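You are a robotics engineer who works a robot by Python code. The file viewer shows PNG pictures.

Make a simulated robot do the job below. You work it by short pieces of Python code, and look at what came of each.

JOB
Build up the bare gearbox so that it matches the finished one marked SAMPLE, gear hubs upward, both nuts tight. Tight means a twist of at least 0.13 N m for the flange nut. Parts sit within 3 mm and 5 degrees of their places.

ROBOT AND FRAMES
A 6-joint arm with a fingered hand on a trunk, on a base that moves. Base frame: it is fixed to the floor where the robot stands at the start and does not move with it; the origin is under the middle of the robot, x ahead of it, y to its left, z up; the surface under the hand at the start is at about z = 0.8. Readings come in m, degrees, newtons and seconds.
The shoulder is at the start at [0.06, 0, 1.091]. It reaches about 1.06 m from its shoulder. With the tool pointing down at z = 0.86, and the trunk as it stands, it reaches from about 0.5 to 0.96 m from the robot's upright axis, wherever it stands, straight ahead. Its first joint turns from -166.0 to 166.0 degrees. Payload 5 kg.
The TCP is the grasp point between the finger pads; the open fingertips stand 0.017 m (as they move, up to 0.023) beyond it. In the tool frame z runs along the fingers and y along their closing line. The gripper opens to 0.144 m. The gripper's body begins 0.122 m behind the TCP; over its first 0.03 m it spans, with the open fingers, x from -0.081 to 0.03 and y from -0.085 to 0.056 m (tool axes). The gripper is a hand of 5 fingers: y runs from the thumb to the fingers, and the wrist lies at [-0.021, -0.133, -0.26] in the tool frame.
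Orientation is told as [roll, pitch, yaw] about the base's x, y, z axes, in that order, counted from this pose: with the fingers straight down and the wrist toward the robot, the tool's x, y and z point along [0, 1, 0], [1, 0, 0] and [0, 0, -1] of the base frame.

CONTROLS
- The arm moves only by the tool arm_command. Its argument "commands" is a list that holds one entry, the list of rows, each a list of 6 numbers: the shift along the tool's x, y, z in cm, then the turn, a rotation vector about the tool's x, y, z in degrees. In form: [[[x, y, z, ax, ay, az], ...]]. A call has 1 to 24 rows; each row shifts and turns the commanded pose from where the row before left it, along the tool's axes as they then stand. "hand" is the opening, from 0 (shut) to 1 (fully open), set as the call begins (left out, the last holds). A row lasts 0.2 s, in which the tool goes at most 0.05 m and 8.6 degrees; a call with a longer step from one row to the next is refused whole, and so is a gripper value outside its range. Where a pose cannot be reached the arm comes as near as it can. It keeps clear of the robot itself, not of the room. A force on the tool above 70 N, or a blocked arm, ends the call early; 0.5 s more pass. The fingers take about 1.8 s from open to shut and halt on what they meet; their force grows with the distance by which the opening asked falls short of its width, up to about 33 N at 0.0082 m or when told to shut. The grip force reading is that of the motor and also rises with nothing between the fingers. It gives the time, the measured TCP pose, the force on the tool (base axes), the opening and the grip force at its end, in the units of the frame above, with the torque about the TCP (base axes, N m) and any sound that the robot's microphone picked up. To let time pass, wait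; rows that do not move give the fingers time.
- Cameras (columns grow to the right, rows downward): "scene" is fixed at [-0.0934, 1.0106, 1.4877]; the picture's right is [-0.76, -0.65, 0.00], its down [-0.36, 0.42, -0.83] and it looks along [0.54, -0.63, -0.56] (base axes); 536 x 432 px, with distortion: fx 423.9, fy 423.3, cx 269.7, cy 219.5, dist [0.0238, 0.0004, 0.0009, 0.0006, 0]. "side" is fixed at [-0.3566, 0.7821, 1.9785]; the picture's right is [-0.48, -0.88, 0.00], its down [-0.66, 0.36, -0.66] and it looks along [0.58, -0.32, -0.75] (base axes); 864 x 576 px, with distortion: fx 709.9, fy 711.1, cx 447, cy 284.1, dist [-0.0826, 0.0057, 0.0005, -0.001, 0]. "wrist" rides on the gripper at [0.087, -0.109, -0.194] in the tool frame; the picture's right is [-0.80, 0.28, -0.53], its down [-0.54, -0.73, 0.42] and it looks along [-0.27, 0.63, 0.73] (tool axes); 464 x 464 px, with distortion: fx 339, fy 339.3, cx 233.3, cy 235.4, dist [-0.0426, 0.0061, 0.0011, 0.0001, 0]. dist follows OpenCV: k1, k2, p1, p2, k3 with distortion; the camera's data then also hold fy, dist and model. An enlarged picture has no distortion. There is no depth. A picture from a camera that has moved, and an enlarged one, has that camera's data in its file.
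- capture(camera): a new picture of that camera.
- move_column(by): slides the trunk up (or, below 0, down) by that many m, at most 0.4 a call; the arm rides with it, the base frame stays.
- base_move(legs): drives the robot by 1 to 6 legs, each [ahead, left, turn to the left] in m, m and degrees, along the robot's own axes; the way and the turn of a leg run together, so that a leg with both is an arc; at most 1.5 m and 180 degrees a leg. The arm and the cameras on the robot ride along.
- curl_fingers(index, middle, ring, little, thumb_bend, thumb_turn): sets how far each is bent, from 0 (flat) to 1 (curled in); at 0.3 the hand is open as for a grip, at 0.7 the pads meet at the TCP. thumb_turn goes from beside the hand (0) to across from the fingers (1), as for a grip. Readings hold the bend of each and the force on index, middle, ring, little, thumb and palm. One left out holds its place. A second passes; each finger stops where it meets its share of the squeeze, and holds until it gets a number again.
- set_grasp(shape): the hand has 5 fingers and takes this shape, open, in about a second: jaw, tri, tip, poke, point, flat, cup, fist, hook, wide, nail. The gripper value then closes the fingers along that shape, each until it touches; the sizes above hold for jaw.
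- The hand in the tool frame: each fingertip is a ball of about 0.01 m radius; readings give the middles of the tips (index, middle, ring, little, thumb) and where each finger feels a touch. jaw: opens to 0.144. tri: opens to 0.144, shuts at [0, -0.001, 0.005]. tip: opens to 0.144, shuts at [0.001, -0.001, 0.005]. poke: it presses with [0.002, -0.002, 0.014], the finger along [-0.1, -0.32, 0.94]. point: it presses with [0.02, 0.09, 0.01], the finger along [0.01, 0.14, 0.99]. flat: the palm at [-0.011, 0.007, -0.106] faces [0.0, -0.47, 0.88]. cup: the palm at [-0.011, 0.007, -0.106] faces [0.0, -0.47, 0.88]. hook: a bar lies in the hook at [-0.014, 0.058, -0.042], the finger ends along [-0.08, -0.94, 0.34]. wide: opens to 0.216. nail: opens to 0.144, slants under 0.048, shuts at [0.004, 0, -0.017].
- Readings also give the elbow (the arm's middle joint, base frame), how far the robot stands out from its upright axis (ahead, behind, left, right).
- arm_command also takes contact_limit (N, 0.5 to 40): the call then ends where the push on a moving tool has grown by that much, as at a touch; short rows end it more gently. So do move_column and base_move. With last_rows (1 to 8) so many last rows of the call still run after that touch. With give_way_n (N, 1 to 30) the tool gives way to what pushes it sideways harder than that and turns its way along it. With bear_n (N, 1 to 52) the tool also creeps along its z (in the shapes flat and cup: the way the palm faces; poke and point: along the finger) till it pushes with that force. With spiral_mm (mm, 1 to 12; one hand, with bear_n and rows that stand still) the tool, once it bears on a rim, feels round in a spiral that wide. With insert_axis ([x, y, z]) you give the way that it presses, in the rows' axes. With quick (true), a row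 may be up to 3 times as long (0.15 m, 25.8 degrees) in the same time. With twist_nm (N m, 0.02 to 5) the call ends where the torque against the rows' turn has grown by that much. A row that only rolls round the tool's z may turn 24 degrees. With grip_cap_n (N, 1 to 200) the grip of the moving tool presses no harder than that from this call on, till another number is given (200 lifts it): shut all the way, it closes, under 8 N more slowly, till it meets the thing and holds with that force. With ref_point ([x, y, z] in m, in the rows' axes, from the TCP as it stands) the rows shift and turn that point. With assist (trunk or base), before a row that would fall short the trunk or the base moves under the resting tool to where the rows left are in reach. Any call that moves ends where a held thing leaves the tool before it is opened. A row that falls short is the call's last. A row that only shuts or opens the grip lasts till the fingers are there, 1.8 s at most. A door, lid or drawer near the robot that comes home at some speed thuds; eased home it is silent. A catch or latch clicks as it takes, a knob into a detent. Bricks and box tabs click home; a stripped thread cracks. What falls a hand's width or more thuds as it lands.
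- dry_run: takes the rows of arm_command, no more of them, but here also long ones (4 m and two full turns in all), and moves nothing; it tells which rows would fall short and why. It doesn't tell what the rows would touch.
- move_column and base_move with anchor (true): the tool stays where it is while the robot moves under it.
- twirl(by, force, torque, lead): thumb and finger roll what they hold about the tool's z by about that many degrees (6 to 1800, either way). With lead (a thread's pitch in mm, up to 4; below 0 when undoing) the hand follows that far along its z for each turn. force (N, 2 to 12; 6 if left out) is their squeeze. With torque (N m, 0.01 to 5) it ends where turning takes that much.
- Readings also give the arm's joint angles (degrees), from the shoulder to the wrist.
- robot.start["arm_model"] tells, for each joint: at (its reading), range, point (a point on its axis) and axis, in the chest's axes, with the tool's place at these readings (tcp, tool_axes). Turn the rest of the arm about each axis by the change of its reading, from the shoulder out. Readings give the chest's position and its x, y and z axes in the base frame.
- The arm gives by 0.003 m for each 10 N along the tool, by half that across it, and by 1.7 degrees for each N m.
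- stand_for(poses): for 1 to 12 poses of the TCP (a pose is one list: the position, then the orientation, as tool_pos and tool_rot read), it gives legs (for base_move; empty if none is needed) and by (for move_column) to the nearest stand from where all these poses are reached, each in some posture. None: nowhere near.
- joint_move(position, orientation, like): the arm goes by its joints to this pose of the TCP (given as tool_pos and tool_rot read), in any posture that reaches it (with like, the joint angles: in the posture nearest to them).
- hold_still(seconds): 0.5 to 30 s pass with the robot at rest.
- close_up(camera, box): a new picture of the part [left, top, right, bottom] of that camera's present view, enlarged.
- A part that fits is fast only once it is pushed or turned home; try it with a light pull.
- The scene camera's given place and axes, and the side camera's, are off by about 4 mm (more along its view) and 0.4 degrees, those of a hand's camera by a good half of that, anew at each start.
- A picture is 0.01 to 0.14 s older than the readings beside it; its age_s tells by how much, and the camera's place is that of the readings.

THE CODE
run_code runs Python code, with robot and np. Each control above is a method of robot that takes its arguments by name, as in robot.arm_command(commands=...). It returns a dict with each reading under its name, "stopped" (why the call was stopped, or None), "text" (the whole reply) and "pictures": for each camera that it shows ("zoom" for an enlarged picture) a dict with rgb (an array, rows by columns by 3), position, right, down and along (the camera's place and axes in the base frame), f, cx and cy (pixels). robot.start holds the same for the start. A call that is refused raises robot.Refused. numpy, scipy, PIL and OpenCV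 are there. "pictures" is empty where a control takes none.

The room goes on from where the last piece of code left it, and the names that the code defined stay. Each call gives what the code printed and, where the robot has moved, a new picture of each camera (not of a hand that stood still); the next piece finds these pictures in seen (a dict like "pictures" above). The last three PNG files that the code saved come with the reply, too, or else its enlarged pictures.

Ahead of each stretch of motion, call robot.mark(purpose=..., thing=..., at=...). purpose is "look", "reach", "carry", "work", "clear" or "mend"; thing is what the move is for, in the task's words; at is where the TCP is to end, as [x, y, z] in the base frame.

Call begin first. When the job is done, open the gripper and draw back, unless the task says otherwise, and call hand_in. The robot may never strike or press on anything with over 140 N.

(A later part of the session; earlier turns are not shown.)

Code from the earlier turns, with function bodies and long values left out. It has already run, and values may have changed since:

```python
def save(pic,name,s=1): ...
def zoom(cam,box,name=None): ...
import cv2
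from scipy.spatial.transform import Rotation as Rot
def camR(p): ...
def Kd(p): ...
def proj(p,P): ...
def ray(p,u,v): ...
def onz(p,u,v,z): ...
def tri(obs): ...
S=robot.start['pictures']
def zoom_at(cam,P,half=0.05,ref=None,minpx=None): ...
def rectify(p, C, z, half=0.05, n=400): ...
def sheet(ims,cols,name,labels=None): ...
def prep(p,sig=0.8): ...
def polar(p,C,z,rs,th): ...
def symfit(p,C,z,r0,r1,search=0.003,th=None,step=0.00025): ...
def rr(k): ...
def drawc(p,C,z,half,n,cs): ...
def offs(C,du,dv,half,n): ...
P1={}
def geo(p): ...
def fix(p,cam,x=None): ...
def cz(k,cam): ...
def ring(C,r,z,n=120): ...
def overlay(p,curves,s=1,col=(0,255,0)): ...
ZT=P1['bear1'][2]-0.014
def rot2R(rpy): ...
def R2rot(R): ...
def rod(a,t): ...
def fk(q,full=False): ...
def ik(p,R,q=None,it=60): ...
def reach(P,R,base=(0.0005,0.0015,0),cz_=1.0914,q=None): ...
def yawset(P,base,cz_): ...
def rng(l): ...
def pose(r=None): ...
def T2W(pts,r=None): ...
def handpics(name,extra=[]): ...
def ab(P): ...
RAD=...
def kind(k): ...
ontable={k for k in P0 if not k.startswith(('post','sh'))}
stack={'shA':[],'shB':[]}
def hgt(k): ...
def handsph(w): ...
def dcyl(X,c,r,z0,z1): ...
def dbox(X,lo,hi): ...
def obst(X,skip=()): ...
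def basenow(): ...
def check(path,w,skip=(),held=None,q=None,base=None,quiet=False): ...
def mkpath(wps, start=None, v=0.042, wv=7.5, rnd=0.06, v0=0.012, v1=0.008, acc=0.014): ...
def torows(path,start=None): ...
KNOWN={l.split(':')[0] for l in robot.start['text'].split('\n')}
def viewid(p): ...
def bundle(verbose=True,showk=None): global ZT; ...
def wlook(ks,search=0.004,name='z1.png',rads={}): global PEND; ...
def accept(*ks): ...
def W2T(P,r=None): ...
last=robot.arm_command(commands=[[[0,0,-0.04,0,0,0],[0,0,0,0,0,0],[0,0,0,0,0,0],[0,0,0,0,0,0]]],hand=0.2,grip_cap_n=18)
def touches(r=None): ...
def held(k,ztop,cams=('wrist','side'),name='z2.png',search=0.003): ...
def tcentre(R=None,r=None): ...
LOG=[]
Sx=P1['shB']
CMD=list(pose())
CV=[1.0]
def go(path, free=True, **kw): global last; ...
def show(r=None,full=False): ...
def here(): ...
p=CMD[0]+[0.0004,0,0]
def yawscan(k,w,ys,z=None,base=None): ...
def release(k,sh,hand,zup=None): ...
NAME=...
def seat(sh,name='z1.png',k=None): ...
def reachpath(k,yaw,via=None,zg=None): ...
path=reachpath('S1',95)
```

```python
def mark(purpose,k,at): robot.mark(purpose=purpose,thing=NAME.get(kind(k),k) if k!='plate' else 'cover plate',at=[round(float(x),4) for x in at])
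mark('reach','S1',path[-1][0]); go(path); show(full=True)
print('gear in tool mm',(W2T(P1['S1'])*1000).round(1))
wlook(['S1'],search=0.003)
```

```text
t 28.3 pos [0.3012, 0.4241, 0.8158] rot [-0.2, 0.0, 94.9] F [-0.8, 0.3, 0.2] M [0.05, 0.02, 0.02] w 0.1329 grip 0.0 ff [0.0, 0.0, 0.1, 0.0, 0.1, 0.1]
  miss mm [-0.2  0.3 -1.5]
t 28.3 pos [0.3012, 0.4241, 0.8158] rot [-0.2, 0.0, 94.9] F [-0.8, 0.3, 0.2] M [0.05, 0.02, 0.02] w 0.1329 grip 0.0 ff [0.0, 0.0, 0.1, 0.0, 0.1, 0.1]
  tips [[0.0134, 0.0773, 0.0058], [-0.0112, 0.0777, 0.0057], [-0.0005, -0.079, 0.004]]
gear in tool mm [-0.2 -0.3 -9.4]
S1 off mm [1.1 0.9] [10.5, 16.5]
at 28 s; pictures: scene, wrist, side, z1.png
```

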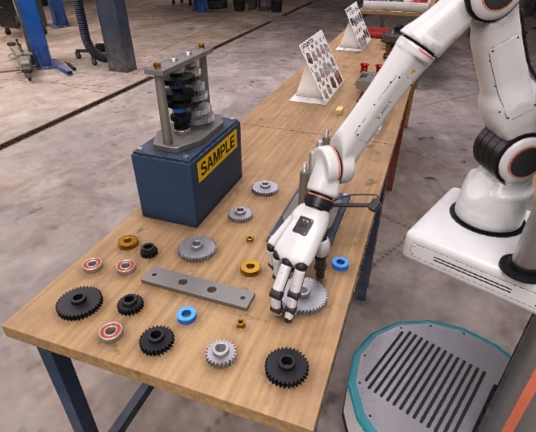

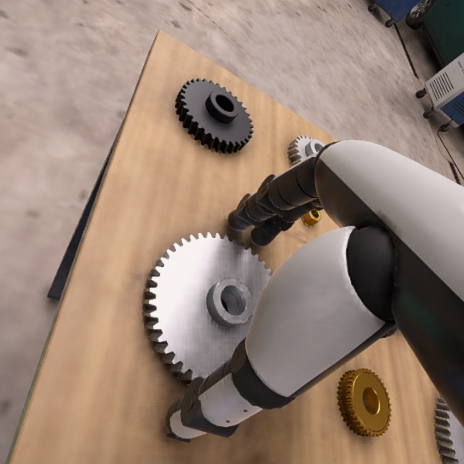

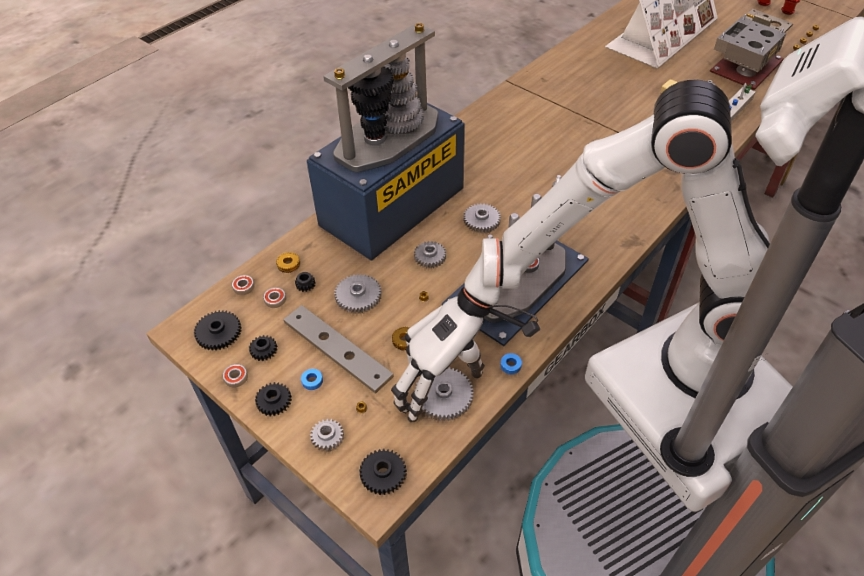

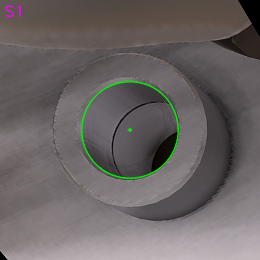

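```python
accept('S1')
def grip(k,cap,n=2,dz=0):
    global last
    p,R=here(); mark('reach',k,p)
    h=max(0,(2*RAD[kind(k)]-0.028)/0.144)
    go([(p+[0,0,dz],R)]*n,free=False,hand=h,grip_cap_n=cap); ontable.discard(k)
    try: c,r=tcentre(); print('touch centre mm',(c*1000).round(1),'radius',round(r*1000,1))
    except Exception as e: print(e)
grip('S1',30)
```

```text
t 30.0 pos [0.3008, 0.4228, 0.8168] rot [-0.3, -0.1, 94.9] F [0.2, -2.0, -0.2] M [0.11, 0.0, -0.06] w 0.1006 grip 29.8 ff [12.3, 15.8, 0.0, 0.0, 29.6, 0.1]
  tips [[0.0131, 0.0597, 0.0061], [-0.0124, 0.0594, 0.0056], [-0.0006, -0.0619, 0.0051]]
  >> mean force: [-0.22, -0.95, -0.14]
  >> touch: [[0.0112, 0.0516, 0.0062], [-0.0125, 0.0528, 0.006], -, -, [-0.0007, -0.054, 0.0046]]
  miss mm [-0.5 -1.1  0.1]
touch centre mm [-3.3 -0.2] radius 53.8
at 30 s; pictures: scene, wrist, side
```

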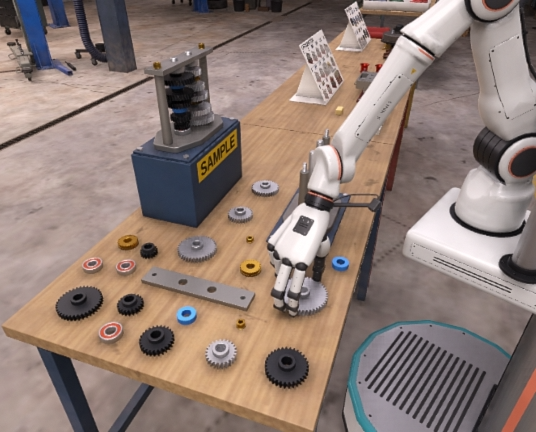

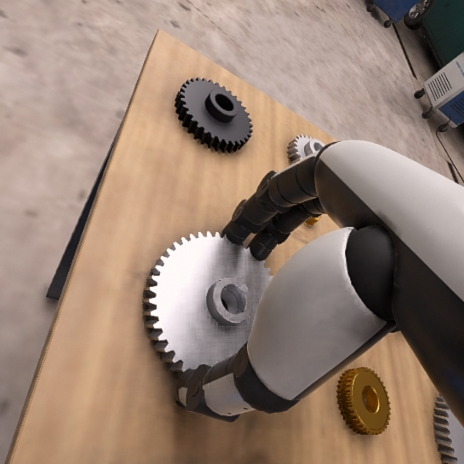

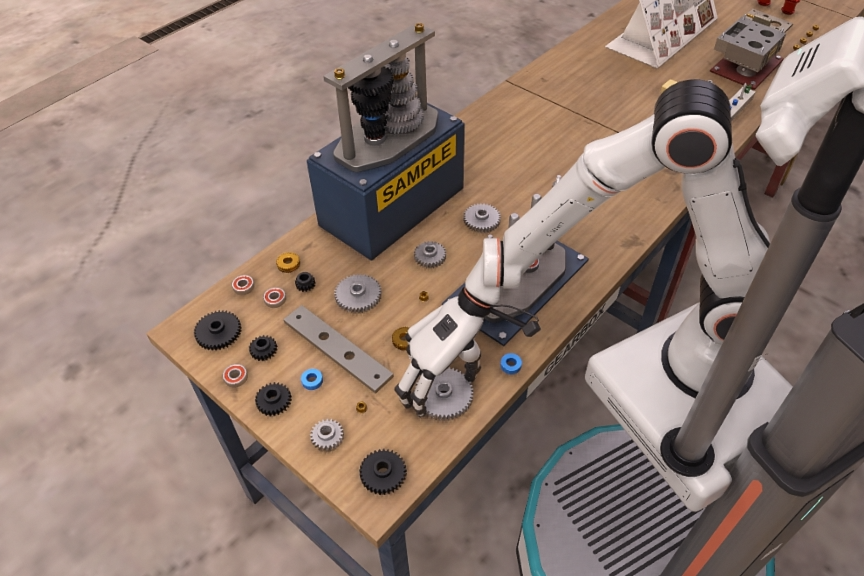

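```python
def inhand(k,name='z2.png',search=0.003,zt=None):
    ztop=(ZG-ZT-hgt(k)) if zt is None else zt
    X=T2W([0,0,ztop])[0]; ref=fix(robot.capture(camera='wrist')['pictures']['wrist'],'wrist')
    raw=zoom_at('wrist',X,0.04,ref=ref); prep(raw); p=fix(raw,'wrist')
    c,s,pk=symfit(p,X,X[2],*rr(k),search=search,step=0.0002); t=W2T(c)
    print('in tool mm',(t*1000).round(1),[float(x) for x in pk])
    if name:
        ims=[drawc(p,c,c[2],0.035,400,[(c,0.0104),(c,0.016),(c,0.0003)])]
        q=fix(zoom_at('scene',X-[0,0,0.015],0.07),'scene'); ims.append(cv2.resize(overlay(q,[ring(c,RAD[kind(k)],c[2]-hgt(k))]),(494,400)))
        sheet(ims,2,name)
    return t
def carrypath(k,sh,yaw,off,via=None,gap=0.008):
    p,R=here(); y0=R2rot(R)[2]; X=P1[sh]; e=X-rot2R([0,0,yaw])@np.r_[off[:2],0]; zb=ZG-ZT
    d=e[:2]-p[:2]; L=np.linalg.norm(d); zc=X[2]+zb+0.035
    via=[([p[0],p[1],ZT+0.15],y0),([*(p[:2]+d*0.3),zc],y0+(yaw-y0)*0.3)] if via is None else via
    return mkpath(via+[([e[0],e[1],zc+0.005],yaw),([e[0],e[1],X[2]+zb+gap],yaw)],start=here(),rnd=[0.06]*len(via)+[0.03],v0=0.006,v1=0.006,acc=0.011)
ZG=CMD[0][2]; off=inhand('S1',None)
path=carrypath('S1','shB',63,off); e,near,q=check(path,0.114,held=0.057)
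assert near[0][1][0]>0.004
mark('carry','S1',path[-1][0]); go(path); off=inhand('S1')
print('bore off shaft mm',((here()[0]+here()[1]@off-P1['shB'])[:2]*1000).round(1))
```

```text
in tool mm [-0.1  0.8 -8.4] [10.3, 16.5]
rows 18 ik err 0.0000 max dq [ 6.  5.  0.  2. 10.  5.  9.] q end [   4.   -6.    0.  121.   23.   67. -105.] 
  nearest [('shA', (0.0108, 17, 37)), ('postR', (0.0159, 17, 45)), ('postL', (0.0288, 10, 43)), ('shB', (0.0326, 17, 39))]
t 34.1 pos [0.4907, 0.1043, 1.054] rot [0.0, -0.1, 63.2] F [0.3, -0.4, -9.2] M [-0.01, 0.02, -0.04] w 0.0999 grip 30.2 ff [13.7, 15.0, 0.1, 0.0, 27.8, 0.1]
  >> touch: [[0.0104, 0.053, 0.0057], [-0.0121, 0.0529, 0.006], -, -, [-0.0006, -0.0526, 0.0055]]
  miss mm [-0.4  0.9  0.2]
in tool mm [-1.1 -1.5 -8.4] [10.3, 16.1]
bore off shaft mm [-0.3 -2.1]
at 34 s; pictures: scene, wrist, side, z2.png
```

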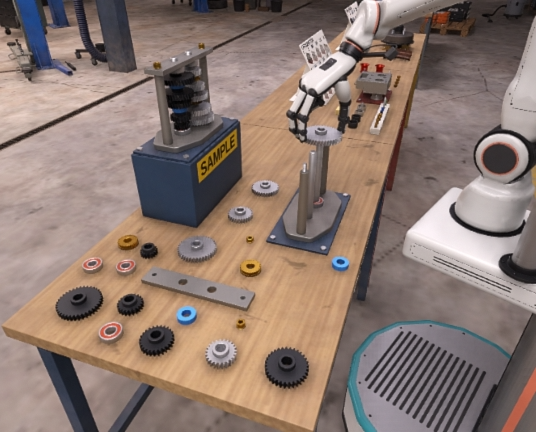

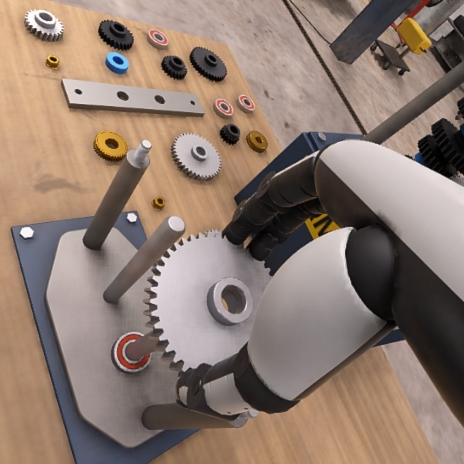

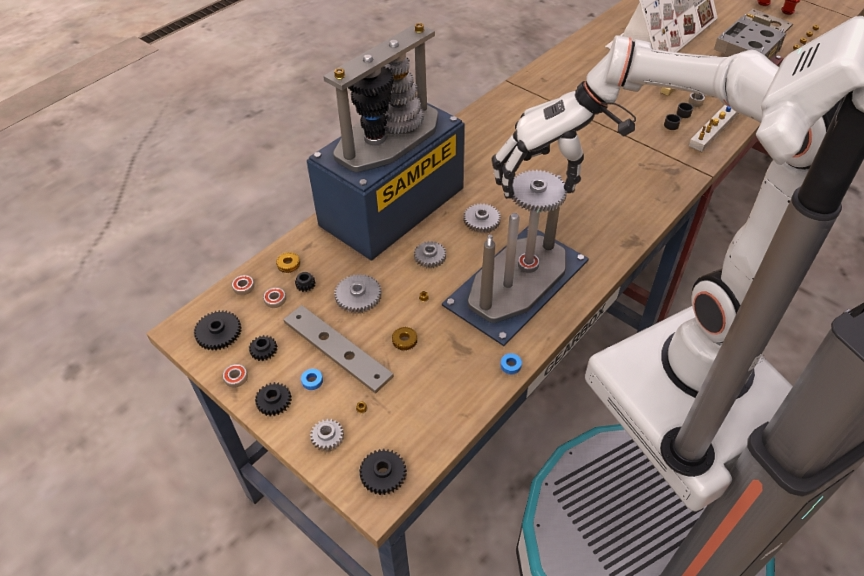

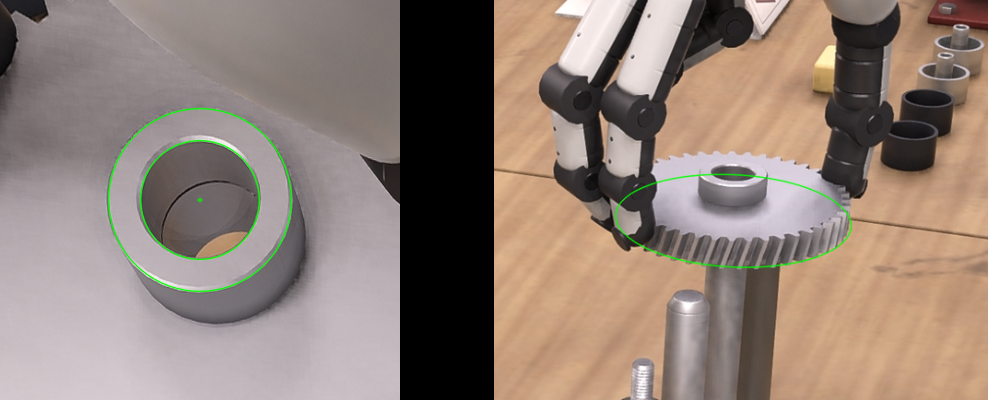

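```python
def locate(k,name='z2.png',cams=('wrist','side','scene'),search=0.004,zt=None,rad=None,xy=(0,0)):
    ztop=(ZG-ZT-hgt(k)) if zt is None else zt
    X=T2W([xy[0],xy[1],ztop])[0]; ps_={}; 
    for cam in cams:
        ref=fix(robot.capture(camera=cam)['pictures'][cam],cam) if cam=='wrist' else fix(S[cam],cam)
        raw=zoom_at(cam,X,0.04,ref=ref); prep(raw); ps_[cam]=fix(raw,cam)
    o={}; ims=[]
    for cam,p in ps_.items():
        c,s,pk=symfit(p,X,X[2],*(rad or rr(k)),search=search+(0.003 if cam=='scene' else 0),step=0.0002); o[cam]=(p,*proj(p,c)[0])
        ims.append(drawc(p,c,c[2],0.03,300,[(c,0.0104),(c,0.0003)]))
    if name: sheet(ims,len(ims),name)
    def solve(cs):
        A=np.zeros((3,3));b=np.zeros(3)
        for cam in cs:
            p,u,v=o[cam]; r=ray(p,u,v); M=(np.eye(3)-np.outer(r,r))/dict(wrist=0.6,side=0.25,scene=0.4)[cam]**2; A+=M; b+=M@p['position']
        A[2,2]+=1/1.5**2; b[2]+=X[2]/1.5**2
        Y=np.linalg.solve(A,b); return Y,np.array([np.linalg.norm(np.cross(Y-o[c][0]['position'],ray(*o[c]))) for c in cs])
    cs=list(cams); Y,r=solve(cs)
    if r.max()>0.0016 and 'scene' in cs: cs.remove('scene'); Y,r=solve(cs)
    print('located',Y.round(4),'in tool mm',(W2T(Y)*1000).round(1),cs,(r*1000).round(1))
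    return Y
Y=locate('S1'); print('off shaft mm',((Y-P1['shB'])*1000).round(1))
```

```text
located [0.4922 0.1032 1.0608] in tool mm [-1.9 -0.2 -6.8] ['wrist', 'side', 'scene'] [0.2 0.1 0.2]
off shaft mm [ 0.6 -0.9 31.6]
at 34 s; pictures: z2.png
```

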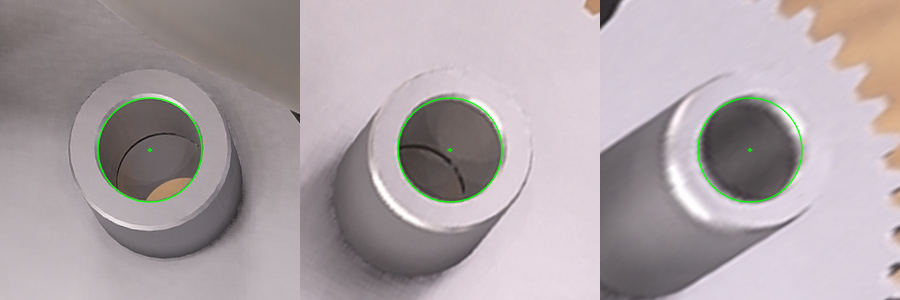

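```python
def thread(k,sh,Y,limit=6,dmax=0.102):
    p,R=here(); X=P1[sh]; e=p.copy(); e[:2]+=(X-Y)[:2]
    zb=p[2]-(Y[2]-hgt(k))            # how far the part's underside is below the commanded TCP
    zs=ZT+0.026+sum(hgt(s) for s in stack[sh]); zend=max(X[2]-dmax,zs+zb+0.001)
    z1=X[2]+zb
    zz=[z1+0.003,z1-0.001,z1-0.005,z1-0.01]; zz=[z for z in zz if z>zend+0.002]
    zz+=list(np.linspace(zz[-1],zend,max(1,int(np.ceil((zz[-1]-zend)/0.02)))+1)[1:])
    path=[(np.array([e[0],e[1],z]),R) for z in zz]
    err,near,q=check(path,2*RAD[kind(k)],skip=(sh,)+tuple('on_'+s for s in stack[sh]))
    assert near[0][1][0]>0.002 and err<1e-3
    mark('carry',k,path[-1][0]); go(path,free=False,contact_limit=limit)
    print('left to slide mm',round((last['tool_pos'][2]-zb-zs)*1000,1))
    return last['stopped'] is None
thread('S1','shB',Y)
```

```text
rows 10 ik err 0.0000 max dq [0. 2. 0. 2. 3. 2. 3.] q end [   3.    4.    0.  129.   40.   51. -119.] 
  nearest [('shA', (0.0134, 9, 4)), ('postR', (0.0171, 9, 19)), ('postL', (0.0771, 9, 2)), ('gbase', (0.0827, 9, 5))]
t 39.7 pos [0.4894, 0.1049, 0.9279] rot [0.0, 0.0, 63.3] F [-0.4, 0.3, -9.9] M [0.02, 0.0, 0.0] w 0.0984 grip 30.1 ff [14.0, 15.8, 0.0, 0.0, 28.6, 0.0]
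  >> touch: [[0.0109, 0.0527, 0.0055], [-0.0111, 0.0531, 0.0066], -, -, [0.0, -0.0532, 0.0047]]
  miss mm [-0.9  0.2  0.6]
left to slide mm 69.7
at 40 s; pictures: scene, wrist, side
```

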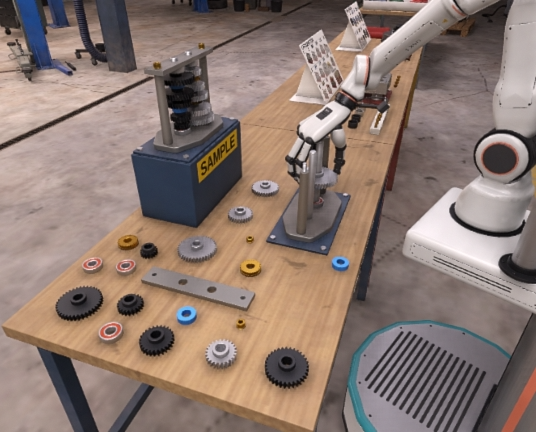

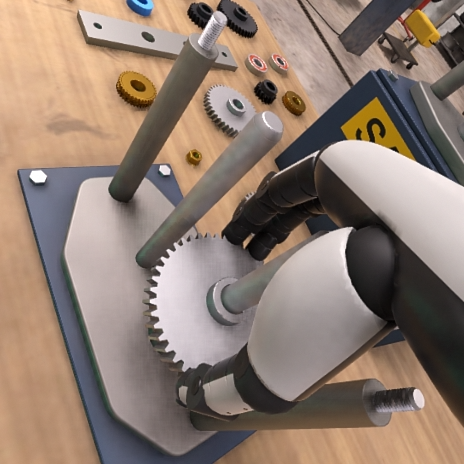

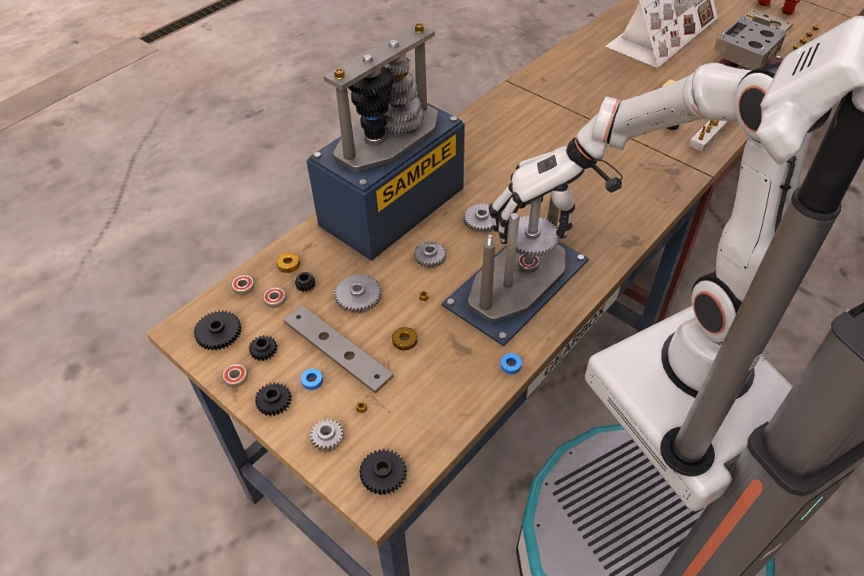

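```python
release('S1','shB',0.85); seat('shB')
yawscan('S2',0.122,range(30,120,10))
```

```text
t 42.6 pos [0.4905, 0.1046, 1.0599] rot [0.1, 0.0, 63.2] F [-0.5, -0.4, -0.2] M [-0.01, 0.01, 0.01] w 0.1248 grip 0.0 ff [0.0, 0.0, 0.1, 0.1, 0.1, 0.0]
  tips [[0.0129, 0.0706, 0.0068], [-0.012, 0.0718, 0.0056], [-0.0006, -0.0727, 0.0038]]
  miss mm [ 0.2 -0.1  0.6]
30 err 0.0000 [-40.  41.   0.  92. -35.  14.  35.] [('sample', 0.0126), ('K1', 0.0196)]
40 err 0.0000 [-38.  42.   0.  92.   5.  12. -12.] [('sample', 0.0187), ('K1', 0.0191)]
50 err 0.0000 [-36.  43.   0.  90.  33.  17. -52.] [('K1', 0.0199), ('sample', 0.0215)]
60 err 0.0000 [-34.  44.   0.  87.  41.  25. -73.] [('sample', 0.0165), ('K1', 0.019)]
70 err 0.0000 [-32.  46.   0.  83.  41.  34. -86.] [('sample', 0.011), ('K1', 0.0231)]
80 err 0.0000 [-31.  49.   0.  78.  37.  43. -96.] [('sample', 0.0033), ('plate', 0.0265)]
90 err 0.0000 [ -30.   52.    0.   72.   33.   53. -105.] [('sample', -0.0099), ('plate', 0.0232)]
100 err 0.0000 [ -29.   56.    0.   65.   27.   64. -113.] [('sample', -0.0182), ('plate', 0.022)]
110 err 0.0000 [ -29.   61.    0.   57.   21.   75. -121.] [('sample', -0.0343), ('plate', 0.0231)]
at 43 s; pictures: scene, wrist, side, z1.png
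```

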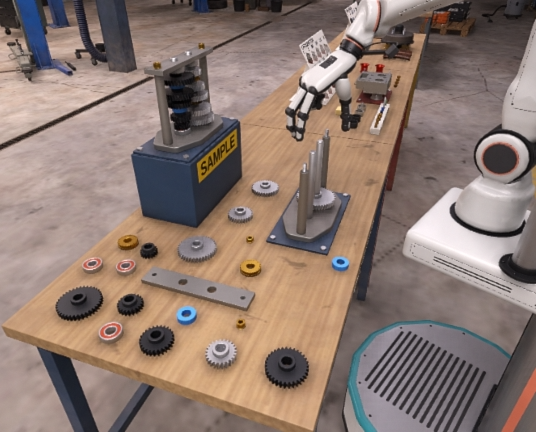

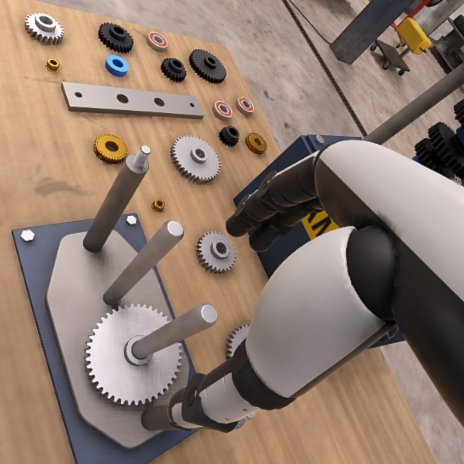

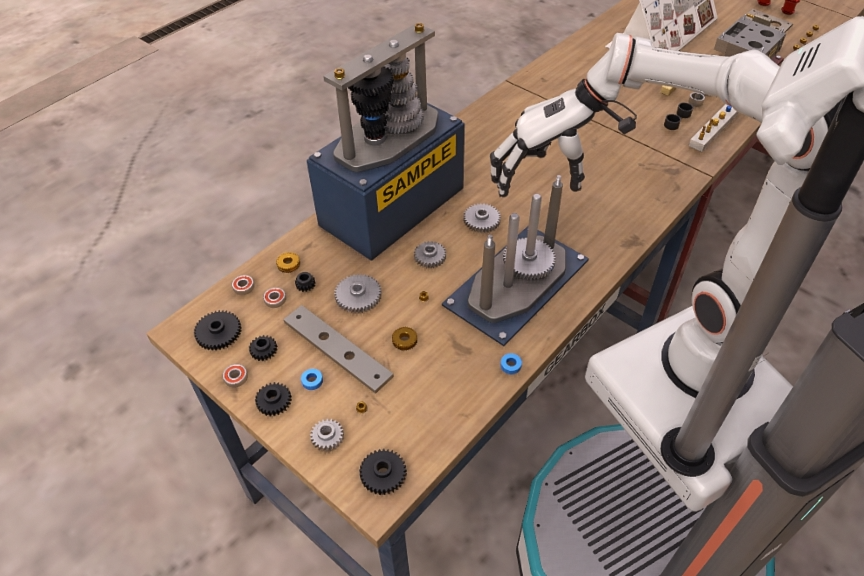

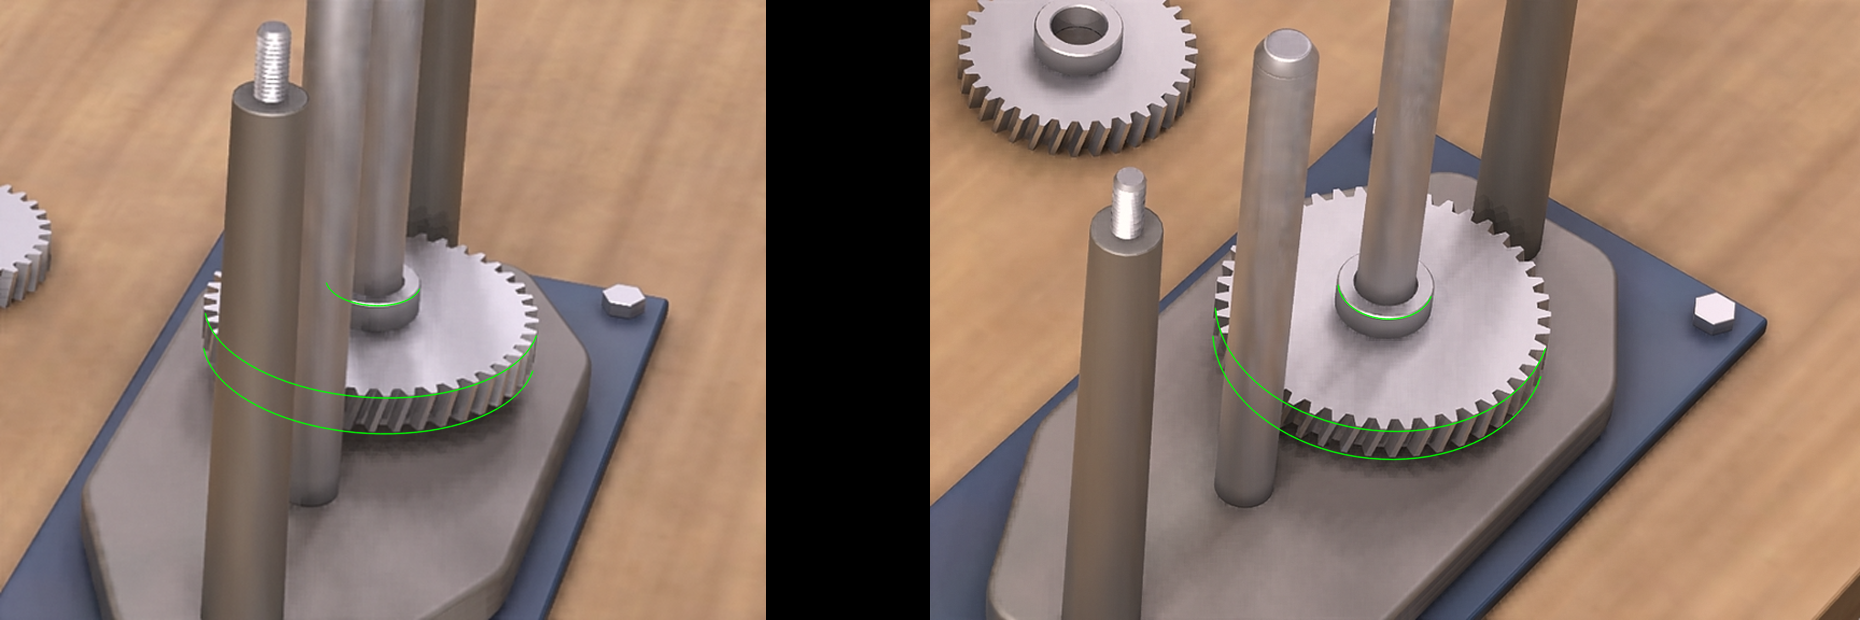

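```python
wlook(['shA','shB','postL','S2','S4','brass2','nut2','K1','brass1','bear2'],search=0.004,rads={'postL':(0.003,0.0046),'shA':(0.005,0.008),'shB':(0.005,0.008)})
X=P1['S2']; p,_=here()
path=reachpath('S2',57,via=[([0.54,0.30,1.072],60)],zg=ZT+0.016); check(path,0.122,skip=('S2',))
```

```text
shA off mm [-0.3  0.2] [7.3]
shB off mm [-0.3  0.3] [7.3]
postL off mm [-0.3 -0.1] [3.9]
S2 off mm [-1.2 -0.2] [10.3, 16.5]
S4 off mm [-1.   0.2] [10.3, 16.5]
brass2 off mm [-1.  -0.1] [10.9, 22.3, 23.1]
nut2 off mm [-0.9  0.2] [5.3]
K1 off mm [-1.5 -0.2] [10.3, 16.5]
brass1 off mm [-2.1 -0.5] [10.3, 22.7, 23.7, 24.1]
bear2 off mm [-1.9 -0.3] [10.3, 13.9, 19.7, 23.5]
rows 16 ik err 0.0000 max dq [5. 6. 0. 4. 6. 4. 7.] q end [-34.  44.   0.  88.  40.  22. -68.] 
  nearest [('shB', (0.0179, 2, 10)), ('K1', (0.0182, 15, 6)), ('sample', (0.0183, 9, 15)), ('shA', (0.0249, 3, 10))]
at 43 s; pictures: z1.png
```

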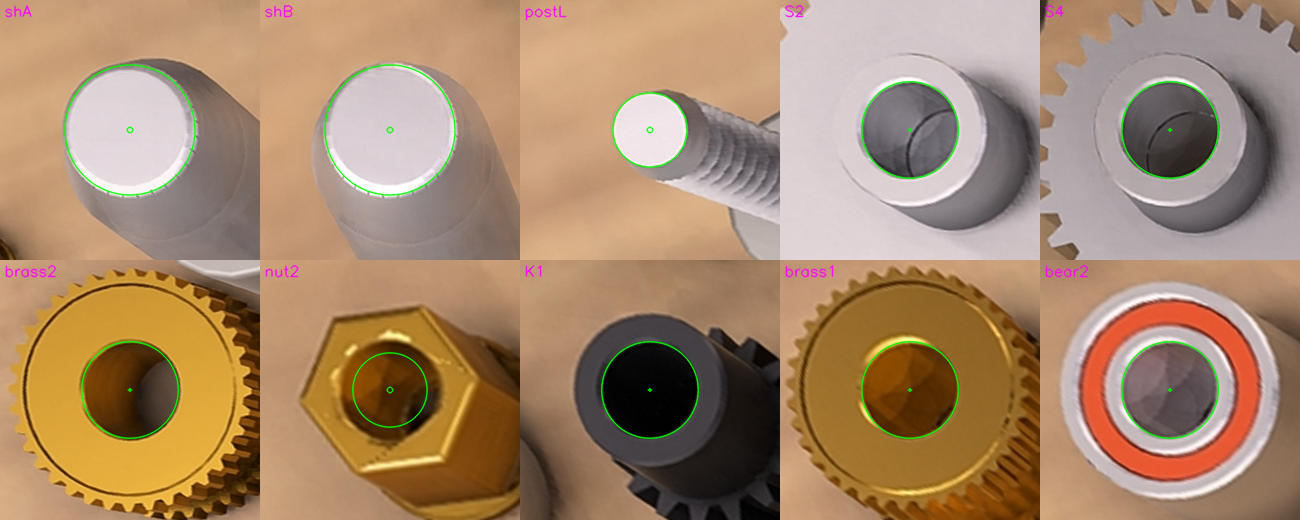

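```python
accept(); bundle(False)
path=reachpath('S2',57,via=[([0.54,0.30,1.072],60)],zg=ZT+0.016)
mark('reach','S2',path[-1][0]); go(path)
ZG=CMD[0][2]; t=inhand('S2',None)
if np.hypot(*t[:2])<0.003 and not last['stopped']: grip('S2',30)
```

```text
ZT 0.8001 rms 0.37 []
t 46.2 pos [0.6164, 0.4653, 0.8167] rot [-0.3, -0.3, 57.0] F [-1.1, -0.3, 4.7] M [0.22, -0.22, 0.02] w 0.1244 grip 0.0 ff [0.0, 4.1, 0.1, 0.0, 0.0, 0.1]
  >> touch: [-, [-0.0153, 0.073, 0.0176], -, -, -]
  miss mm [0.7 2.1 0.6]
in tool mm [ 1.5 -2.3 -8.8] [10.3, 16.3]
t 47.5 pos [0.6171, 0.465, 0.8159] rot [-0.3, -0.1, 57.0] F [-1.9, -2.0, 4.5] M [0.1, -0.01, 0.01] w 0.0887 grip 29.5 ff [13.4, 13.6, 0.0, 0.0, 28.9, 0.0]
  tips [[0.0117, 0.0536, 0.0056], [-0.0132, 0.0531, 0.0053], [-0.0001, -0.0558, 0.0056]]
  >> mean force: [-0.34, -0.53, 4.0]
  >> touch: [[0.0111, 0.0488, 0.0086], [-0.0116, 0.0468, 0.0068], -, -, [0.0001, -0.0492, 0.0056]]
  miss mm [ 1.1  1.  -0.4]
touch centre mm [ 4. -0.] radius 49.3
at 47 s; pictures: scene, wrist, side, 231_zoom.png
```

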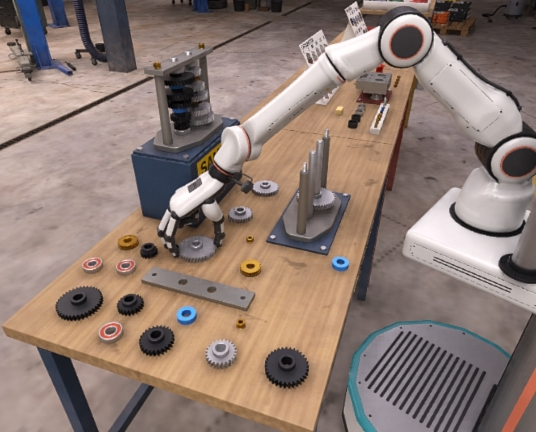

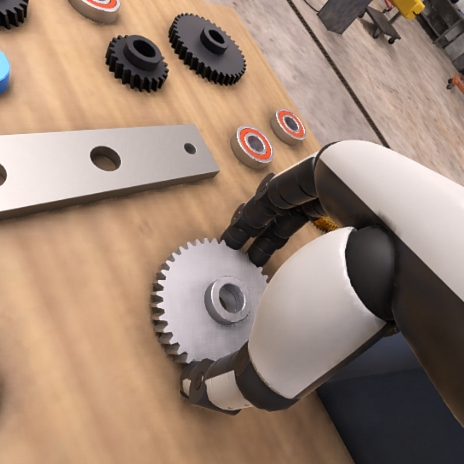

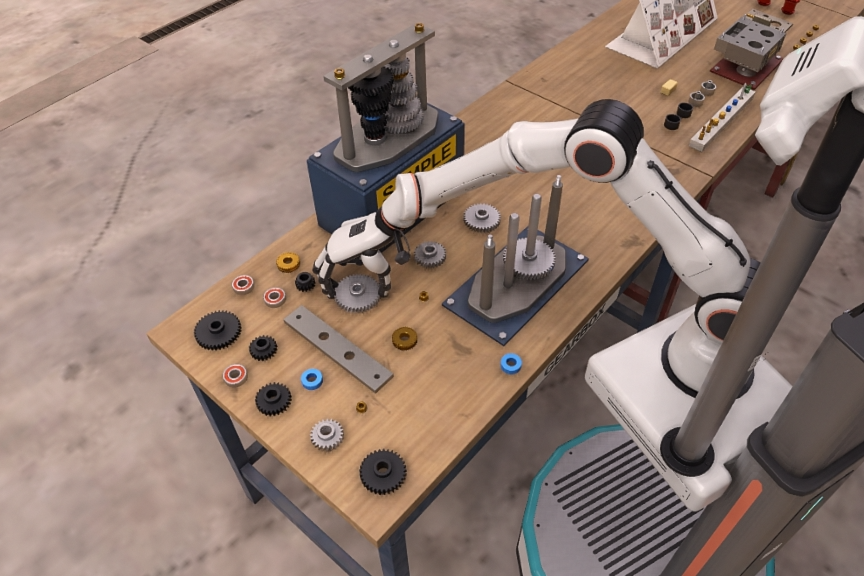

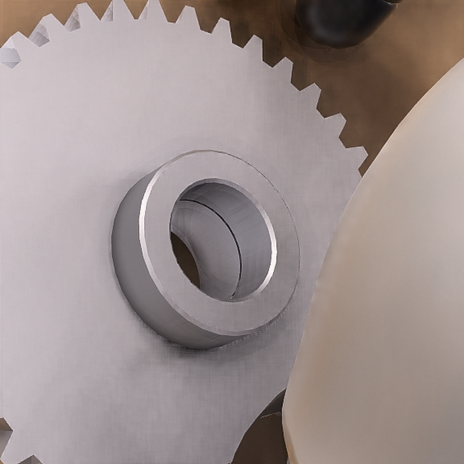

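```python
def carry(k,sh,yaw=63,via=None,off=None,minclear=0.004):
    global Y
    off=np.array([-0.0008,-0.0004,0]) if off is None else off
    path=carrypath(k,sh,yaw,off,via); e,near,q=check(path,2*RAD[kind(k)],held=RAD[kind(k)])
    assert near[0][1][0]>minclear and e<1e-3
    mark('carry',k,path[-1][0]); go(path)
    Y=locate(k); print('off shaft mm',((Y-P1[sh])*1000).round(1))
ZG=0.8165
p,_=here()
carry('S2','shB',via=[([p[0]-0.005,p[1],ZT+0.14],57),([0.55,0.34,1.085],59)])
```

```text
rows 18 ik err 0.0000 max dq [5. 5. 0. 4. 6. 4. 7.] q end [   4.   -6.    0.  121.   23.   67. -105.] 
  nearest [('shA', (0.0149, 17, 37)), ('sample', (0.0189, 0, 29)), ('postR', (0.0229, 17, 45)), ('shB', (0.0265, 17, 44))]
t 51.6 pos [0.4905, 0.106, 1.0542] rot [-0.1, 0.3, 62.7] F [1.0, 0.0, -8.3] M [0.01, -0.03, -0.02] w 0.0844 grip 30.0 ff [15.6, 14.4, 0.1, 0.0, 28.9, 0.0]
  >> touch: [[0.0113, 0.0468, 0.0056], [-0.0109, 0.047, 0.0057], -, -, [-0.0003, -0.047, 0.0035]]
  miss mm [-0.5  1.   0.7]
located [0.4895 0.1066 1.0624] in tool mm [ 1.1 -0.  -8.2] ['wrist', 'side', 'scene'] [0.9 0.2 0.5]
off shaft mm [-2.1  2.3 33.3]
at 52 s; pictures: scene, wrist, side, z2.png
```

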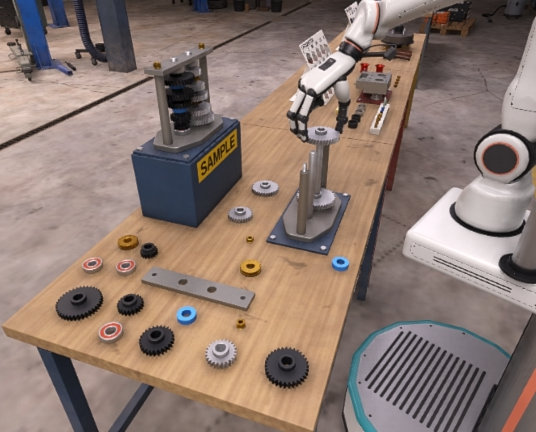

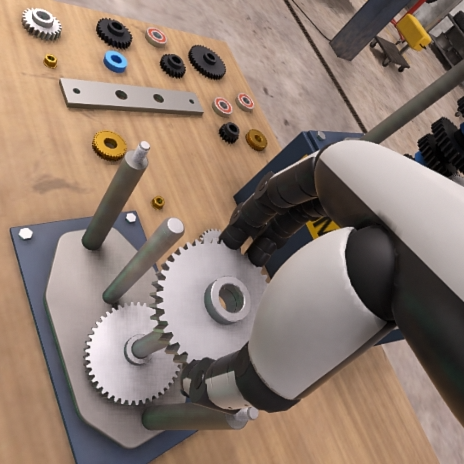

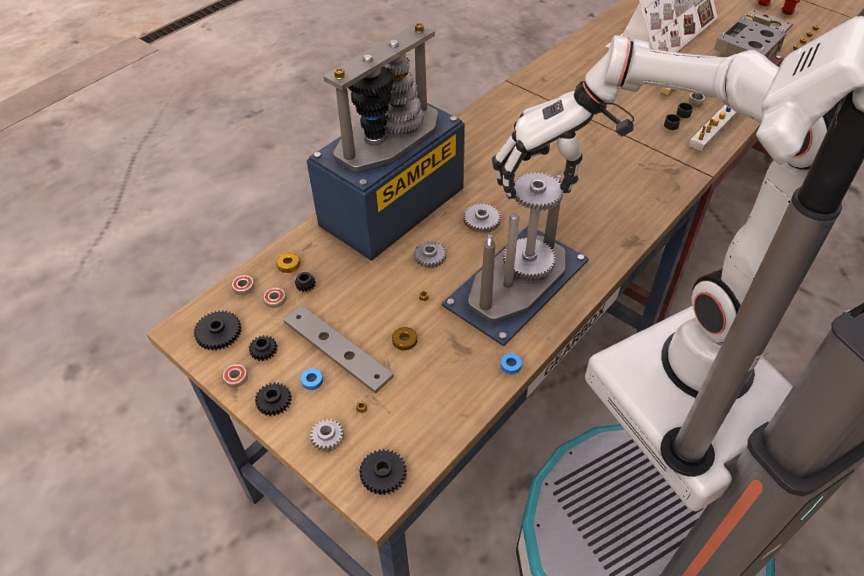

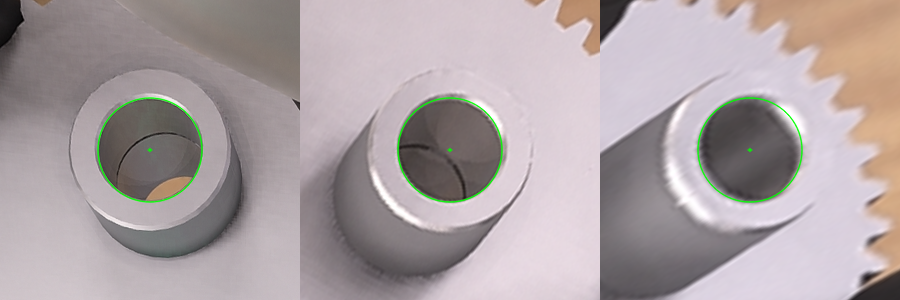

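```python
if thread('S2','shB',Y):
    release('S2','shB',0.74); seat('shB')
    yawscan('brass2',0.074,range(40,120,10))
```

```text
rows 10 ik err 0.0000 max dq [0. 2. 0. 1. 3. 2. 3.] q end [   3.    4.    0.  129.   39.   51. -118.] 
  nearest [('postR', (0.0164, 9, 19)), ('shA', (0.0164, 9, 4)), ('postL', (0.0811, 9, 2)), ('gbase', (0.0824, 9, 0))]
t 57.2 pos [0.4922, 0.1032, 0.9281] rot [0.3, 0.2, 62.7] F [-1.1, 2.5, -6.6] M [0.0, 0.02, 0.0] w 0.0833 grip 30.5 ff [16.2, 15.4, 0.0, 0.1, 28.3, 0.0]
  >> touch: [[0.0103, 0.0467, 0.0058], [-0.0112, 0.0467, 0.0069], -, -, [0.0001, -0.0466, 0.0036]]
  miss mm [-0.7  0.   1. ]
left to slide mm 46.6
t 60.1 pos [0.492, 0.1026, 1.0586] rot [0.0, 0.1, 62.7] F [0.0, 0.0, -0.5] M [0.0, 0.02, -0.02] w 0.1073 grip 0.1 ff [0.0, 0.1, 0.0, 0.1, 0.1, 0.0]
  tips [[0.0133, 0.0636, 0.006], [-0.012, 0.0628, 0.0064], [-0.0003, -0.0643, 0.0034]]
  miss mm [-0.9 -0.6 -0.5]
40 err 0.0000 [ -47.   25.    0.  120. -121.    5.  124.] [('plate', 0.0398), ('postL', 0.0431)]
50 err 0.0000 [ -44.   26.    0.  120.  119.    5. -126.] [('postL', 0.028), ('plate', 0.0327)]
60 err 0.0000 [ -41.   27.    0.  118.   87.   13. -109.] [('postL', 0.0146), ('plate', 0.0268)]
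70 err 0.0000 [ -39.   28.    0.  115.   74.   21. -110.] [('postL', 0.005), ('plate', 0.0223)]
80 err 0.0000 [ -37.   30.    0.  112.   63.   30. -113.] [('postL', 0.0049), ('plate', 0.0192)]
90 err 0.0000 [ -35.   32.    0.  108.   54.   38. -118.] [('postL', 0.0146), ('plate', 0.0176)]
100 err 0.0000 [ -35.   35.    0.  104.   46.   47. -123.] [('plate', 0.0173), ('postL', 0.031)]
110 err 0.0000 [ -34.   38.    0.   99.   38.   55. -129.] [('plate', 0.0184), ('postL', 0.0197)]
at 60 s; pictures: scene, wrist, side, z1.png
```

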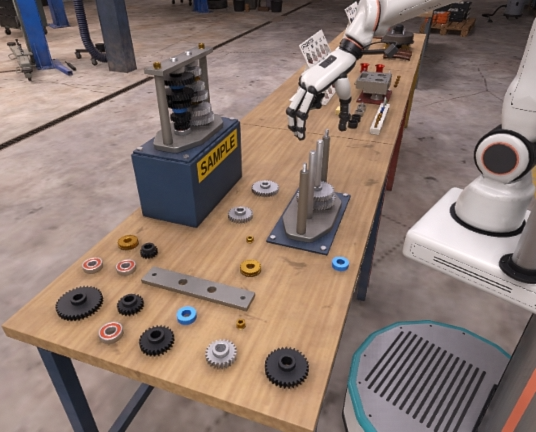

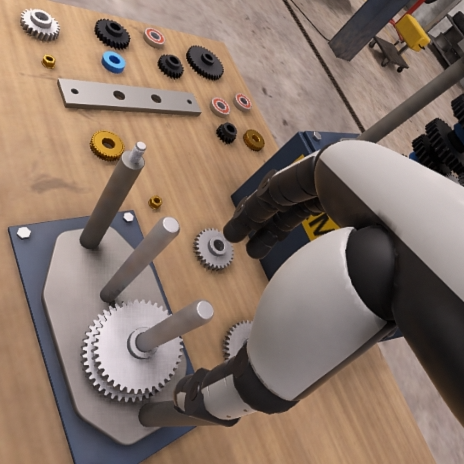

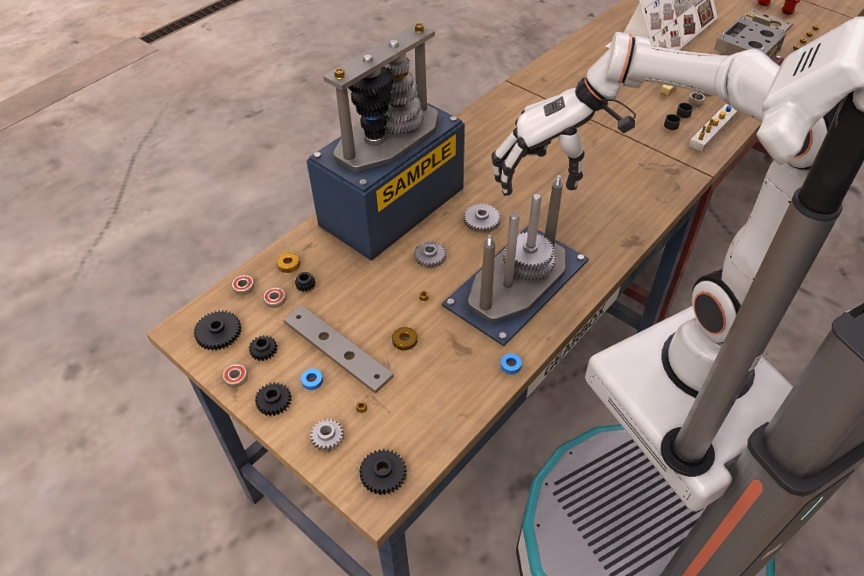

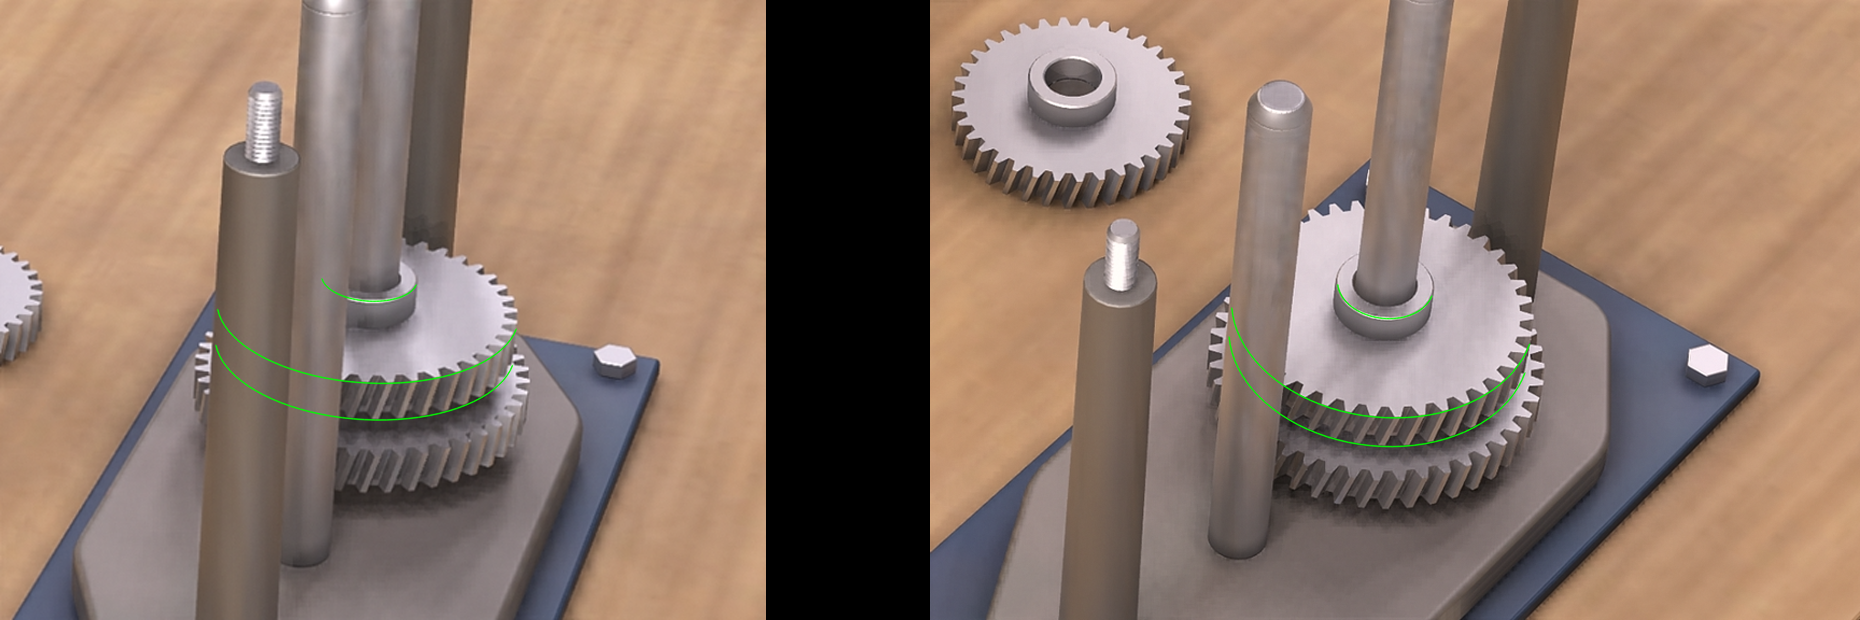

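```python
def pick(k,yaw,via=None,cap=20,extra=0.022,zg=None,minclear=0.006,dry=False):
    global ZG
    w=2*RAD[kind(k)]+extra
    path=reachpath(k,yaw,via,zg=ZT+0.0166 if zg is None else zg); e,near,q=check(path,max(w,0.0),skip=(k,))
    if dry: return
    assert near[0][1][0]>minclear and e<1e-3
    mark('reach',k,path[-1][0]); go(path,hand=min(1,w/0.144))
    ZG=0.5*(CMD[0][2]+last['tool_pos'][2]); t=inhand(k,None)
    if np.hypot(*t[:2])<0.004 and not last['stopped']:
        grip(k,cap); return True
    return False
via=[([0.485,0.28,1.072],85)]
if pick('brass2',100,via):
    p,_=here()
    carry('brass2','shB',via=[([p[0],p[1],ZT+0.16],100),([0.47,0.33,1.085],88)])
```

```text
rows 15 ik err 0.0000 max dq [5. 5. 0. 3. 4. 3. 4.] q end [ -35.   35.    0.  104.   46.   47. -123.] 
  nearest [('shB', (0.0167, 1, 10)), ('plate', (0.0168, 14, 1)), ('shA', (0.0202, 3, 10)), ('postL', (0.0256, 5, 10))]
t 63.5 pos [0.4576, 0.43, 0.8171] rot [0.2, 0.0, 100.1] F [0.2, -0.1, -0.3] M [0.0, 0.04, -0.01] w 0.074 grip 0.1 ff [0.0, 0.0, 0.0, 0.0, 0.0, 0.1]
  tips [[0.0131, 0.0476, 0.0062], [-0.0115, 0.0463, 0.0059], [0.0004, -0.0481, 0.0038]]
  miss mm [ 0.5 -0.1  0.4]
in tool mm [0.8 0.9 2.9] [10.1, 11.1, 22.5, 23.1]
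t 65.8 pos [0.4572, 0.4295, 0.8172] rot [0.1, 0.0, 100.1] F [-0.9, -0.2, -0.1] M [0.0, -0.04, 0.0] w 0.042 grip 19.7 ff [9.7, 7.8, 0.0, 0.1, 17.5, 0.0]
  tips [[0.0124, 0.0314, 0.0061], [-0.0126, 0.0295, 0.0049], [-0.0005, -0.0335, 0.004]]
  >> mean force: [-0.11, -0.16, 0.28]
  >> touch: [[0.0125, 0.0235, 0.0064], [-0.0099, 0.0216, 0.0055], -, -, [0.0017, -0.0257, 0.0042]]
  miss mm [-0.1 -0.6  0.4]
touch centre mm [ 3.2 -0.3] radius 25.5
rows 17 ik err 0.0000 max dq [5. 4. 0. 3. 4. 3. 4.] q end [   4.   -6.    0.  121.   23.   67. -105.] 
  nearest [('shB', (0.0056, 16, 44)), ('plate', (0.0272, 0, 1)), ('shA', (0.0273, 16, 0)), ('postL', (0.034, 0, 34))]
t 70.2 pos [0.4907, 0.1041, 1.0549] rot [0.1, 0.0, 63.0] F [0.3, -0.7, -1.7] M [0.02, 0.01, -0.03] w 0.042 grip 19.8 ff [9.7, 8.0, 0.1, 0.0, 17.6, 0.0]
  >> touch: [[0.0119, 0.0235, 0.006], [-0.0096, 0.0221, 0.005], -, -, [0.0018, -0.0264, 0.004]]
  miss mm [-0.3 -0.9  0.9]
located [0.4891 0.105  1.0524] in tool mm [1.8 0.1 2.5] ['wrist', 'side', 'scene'] [0.6 0.2 0.4]
off shaft mm [-2.4  0.7 23.3]
at 70 s; pictures: scene, wrist, side, z2.png
```

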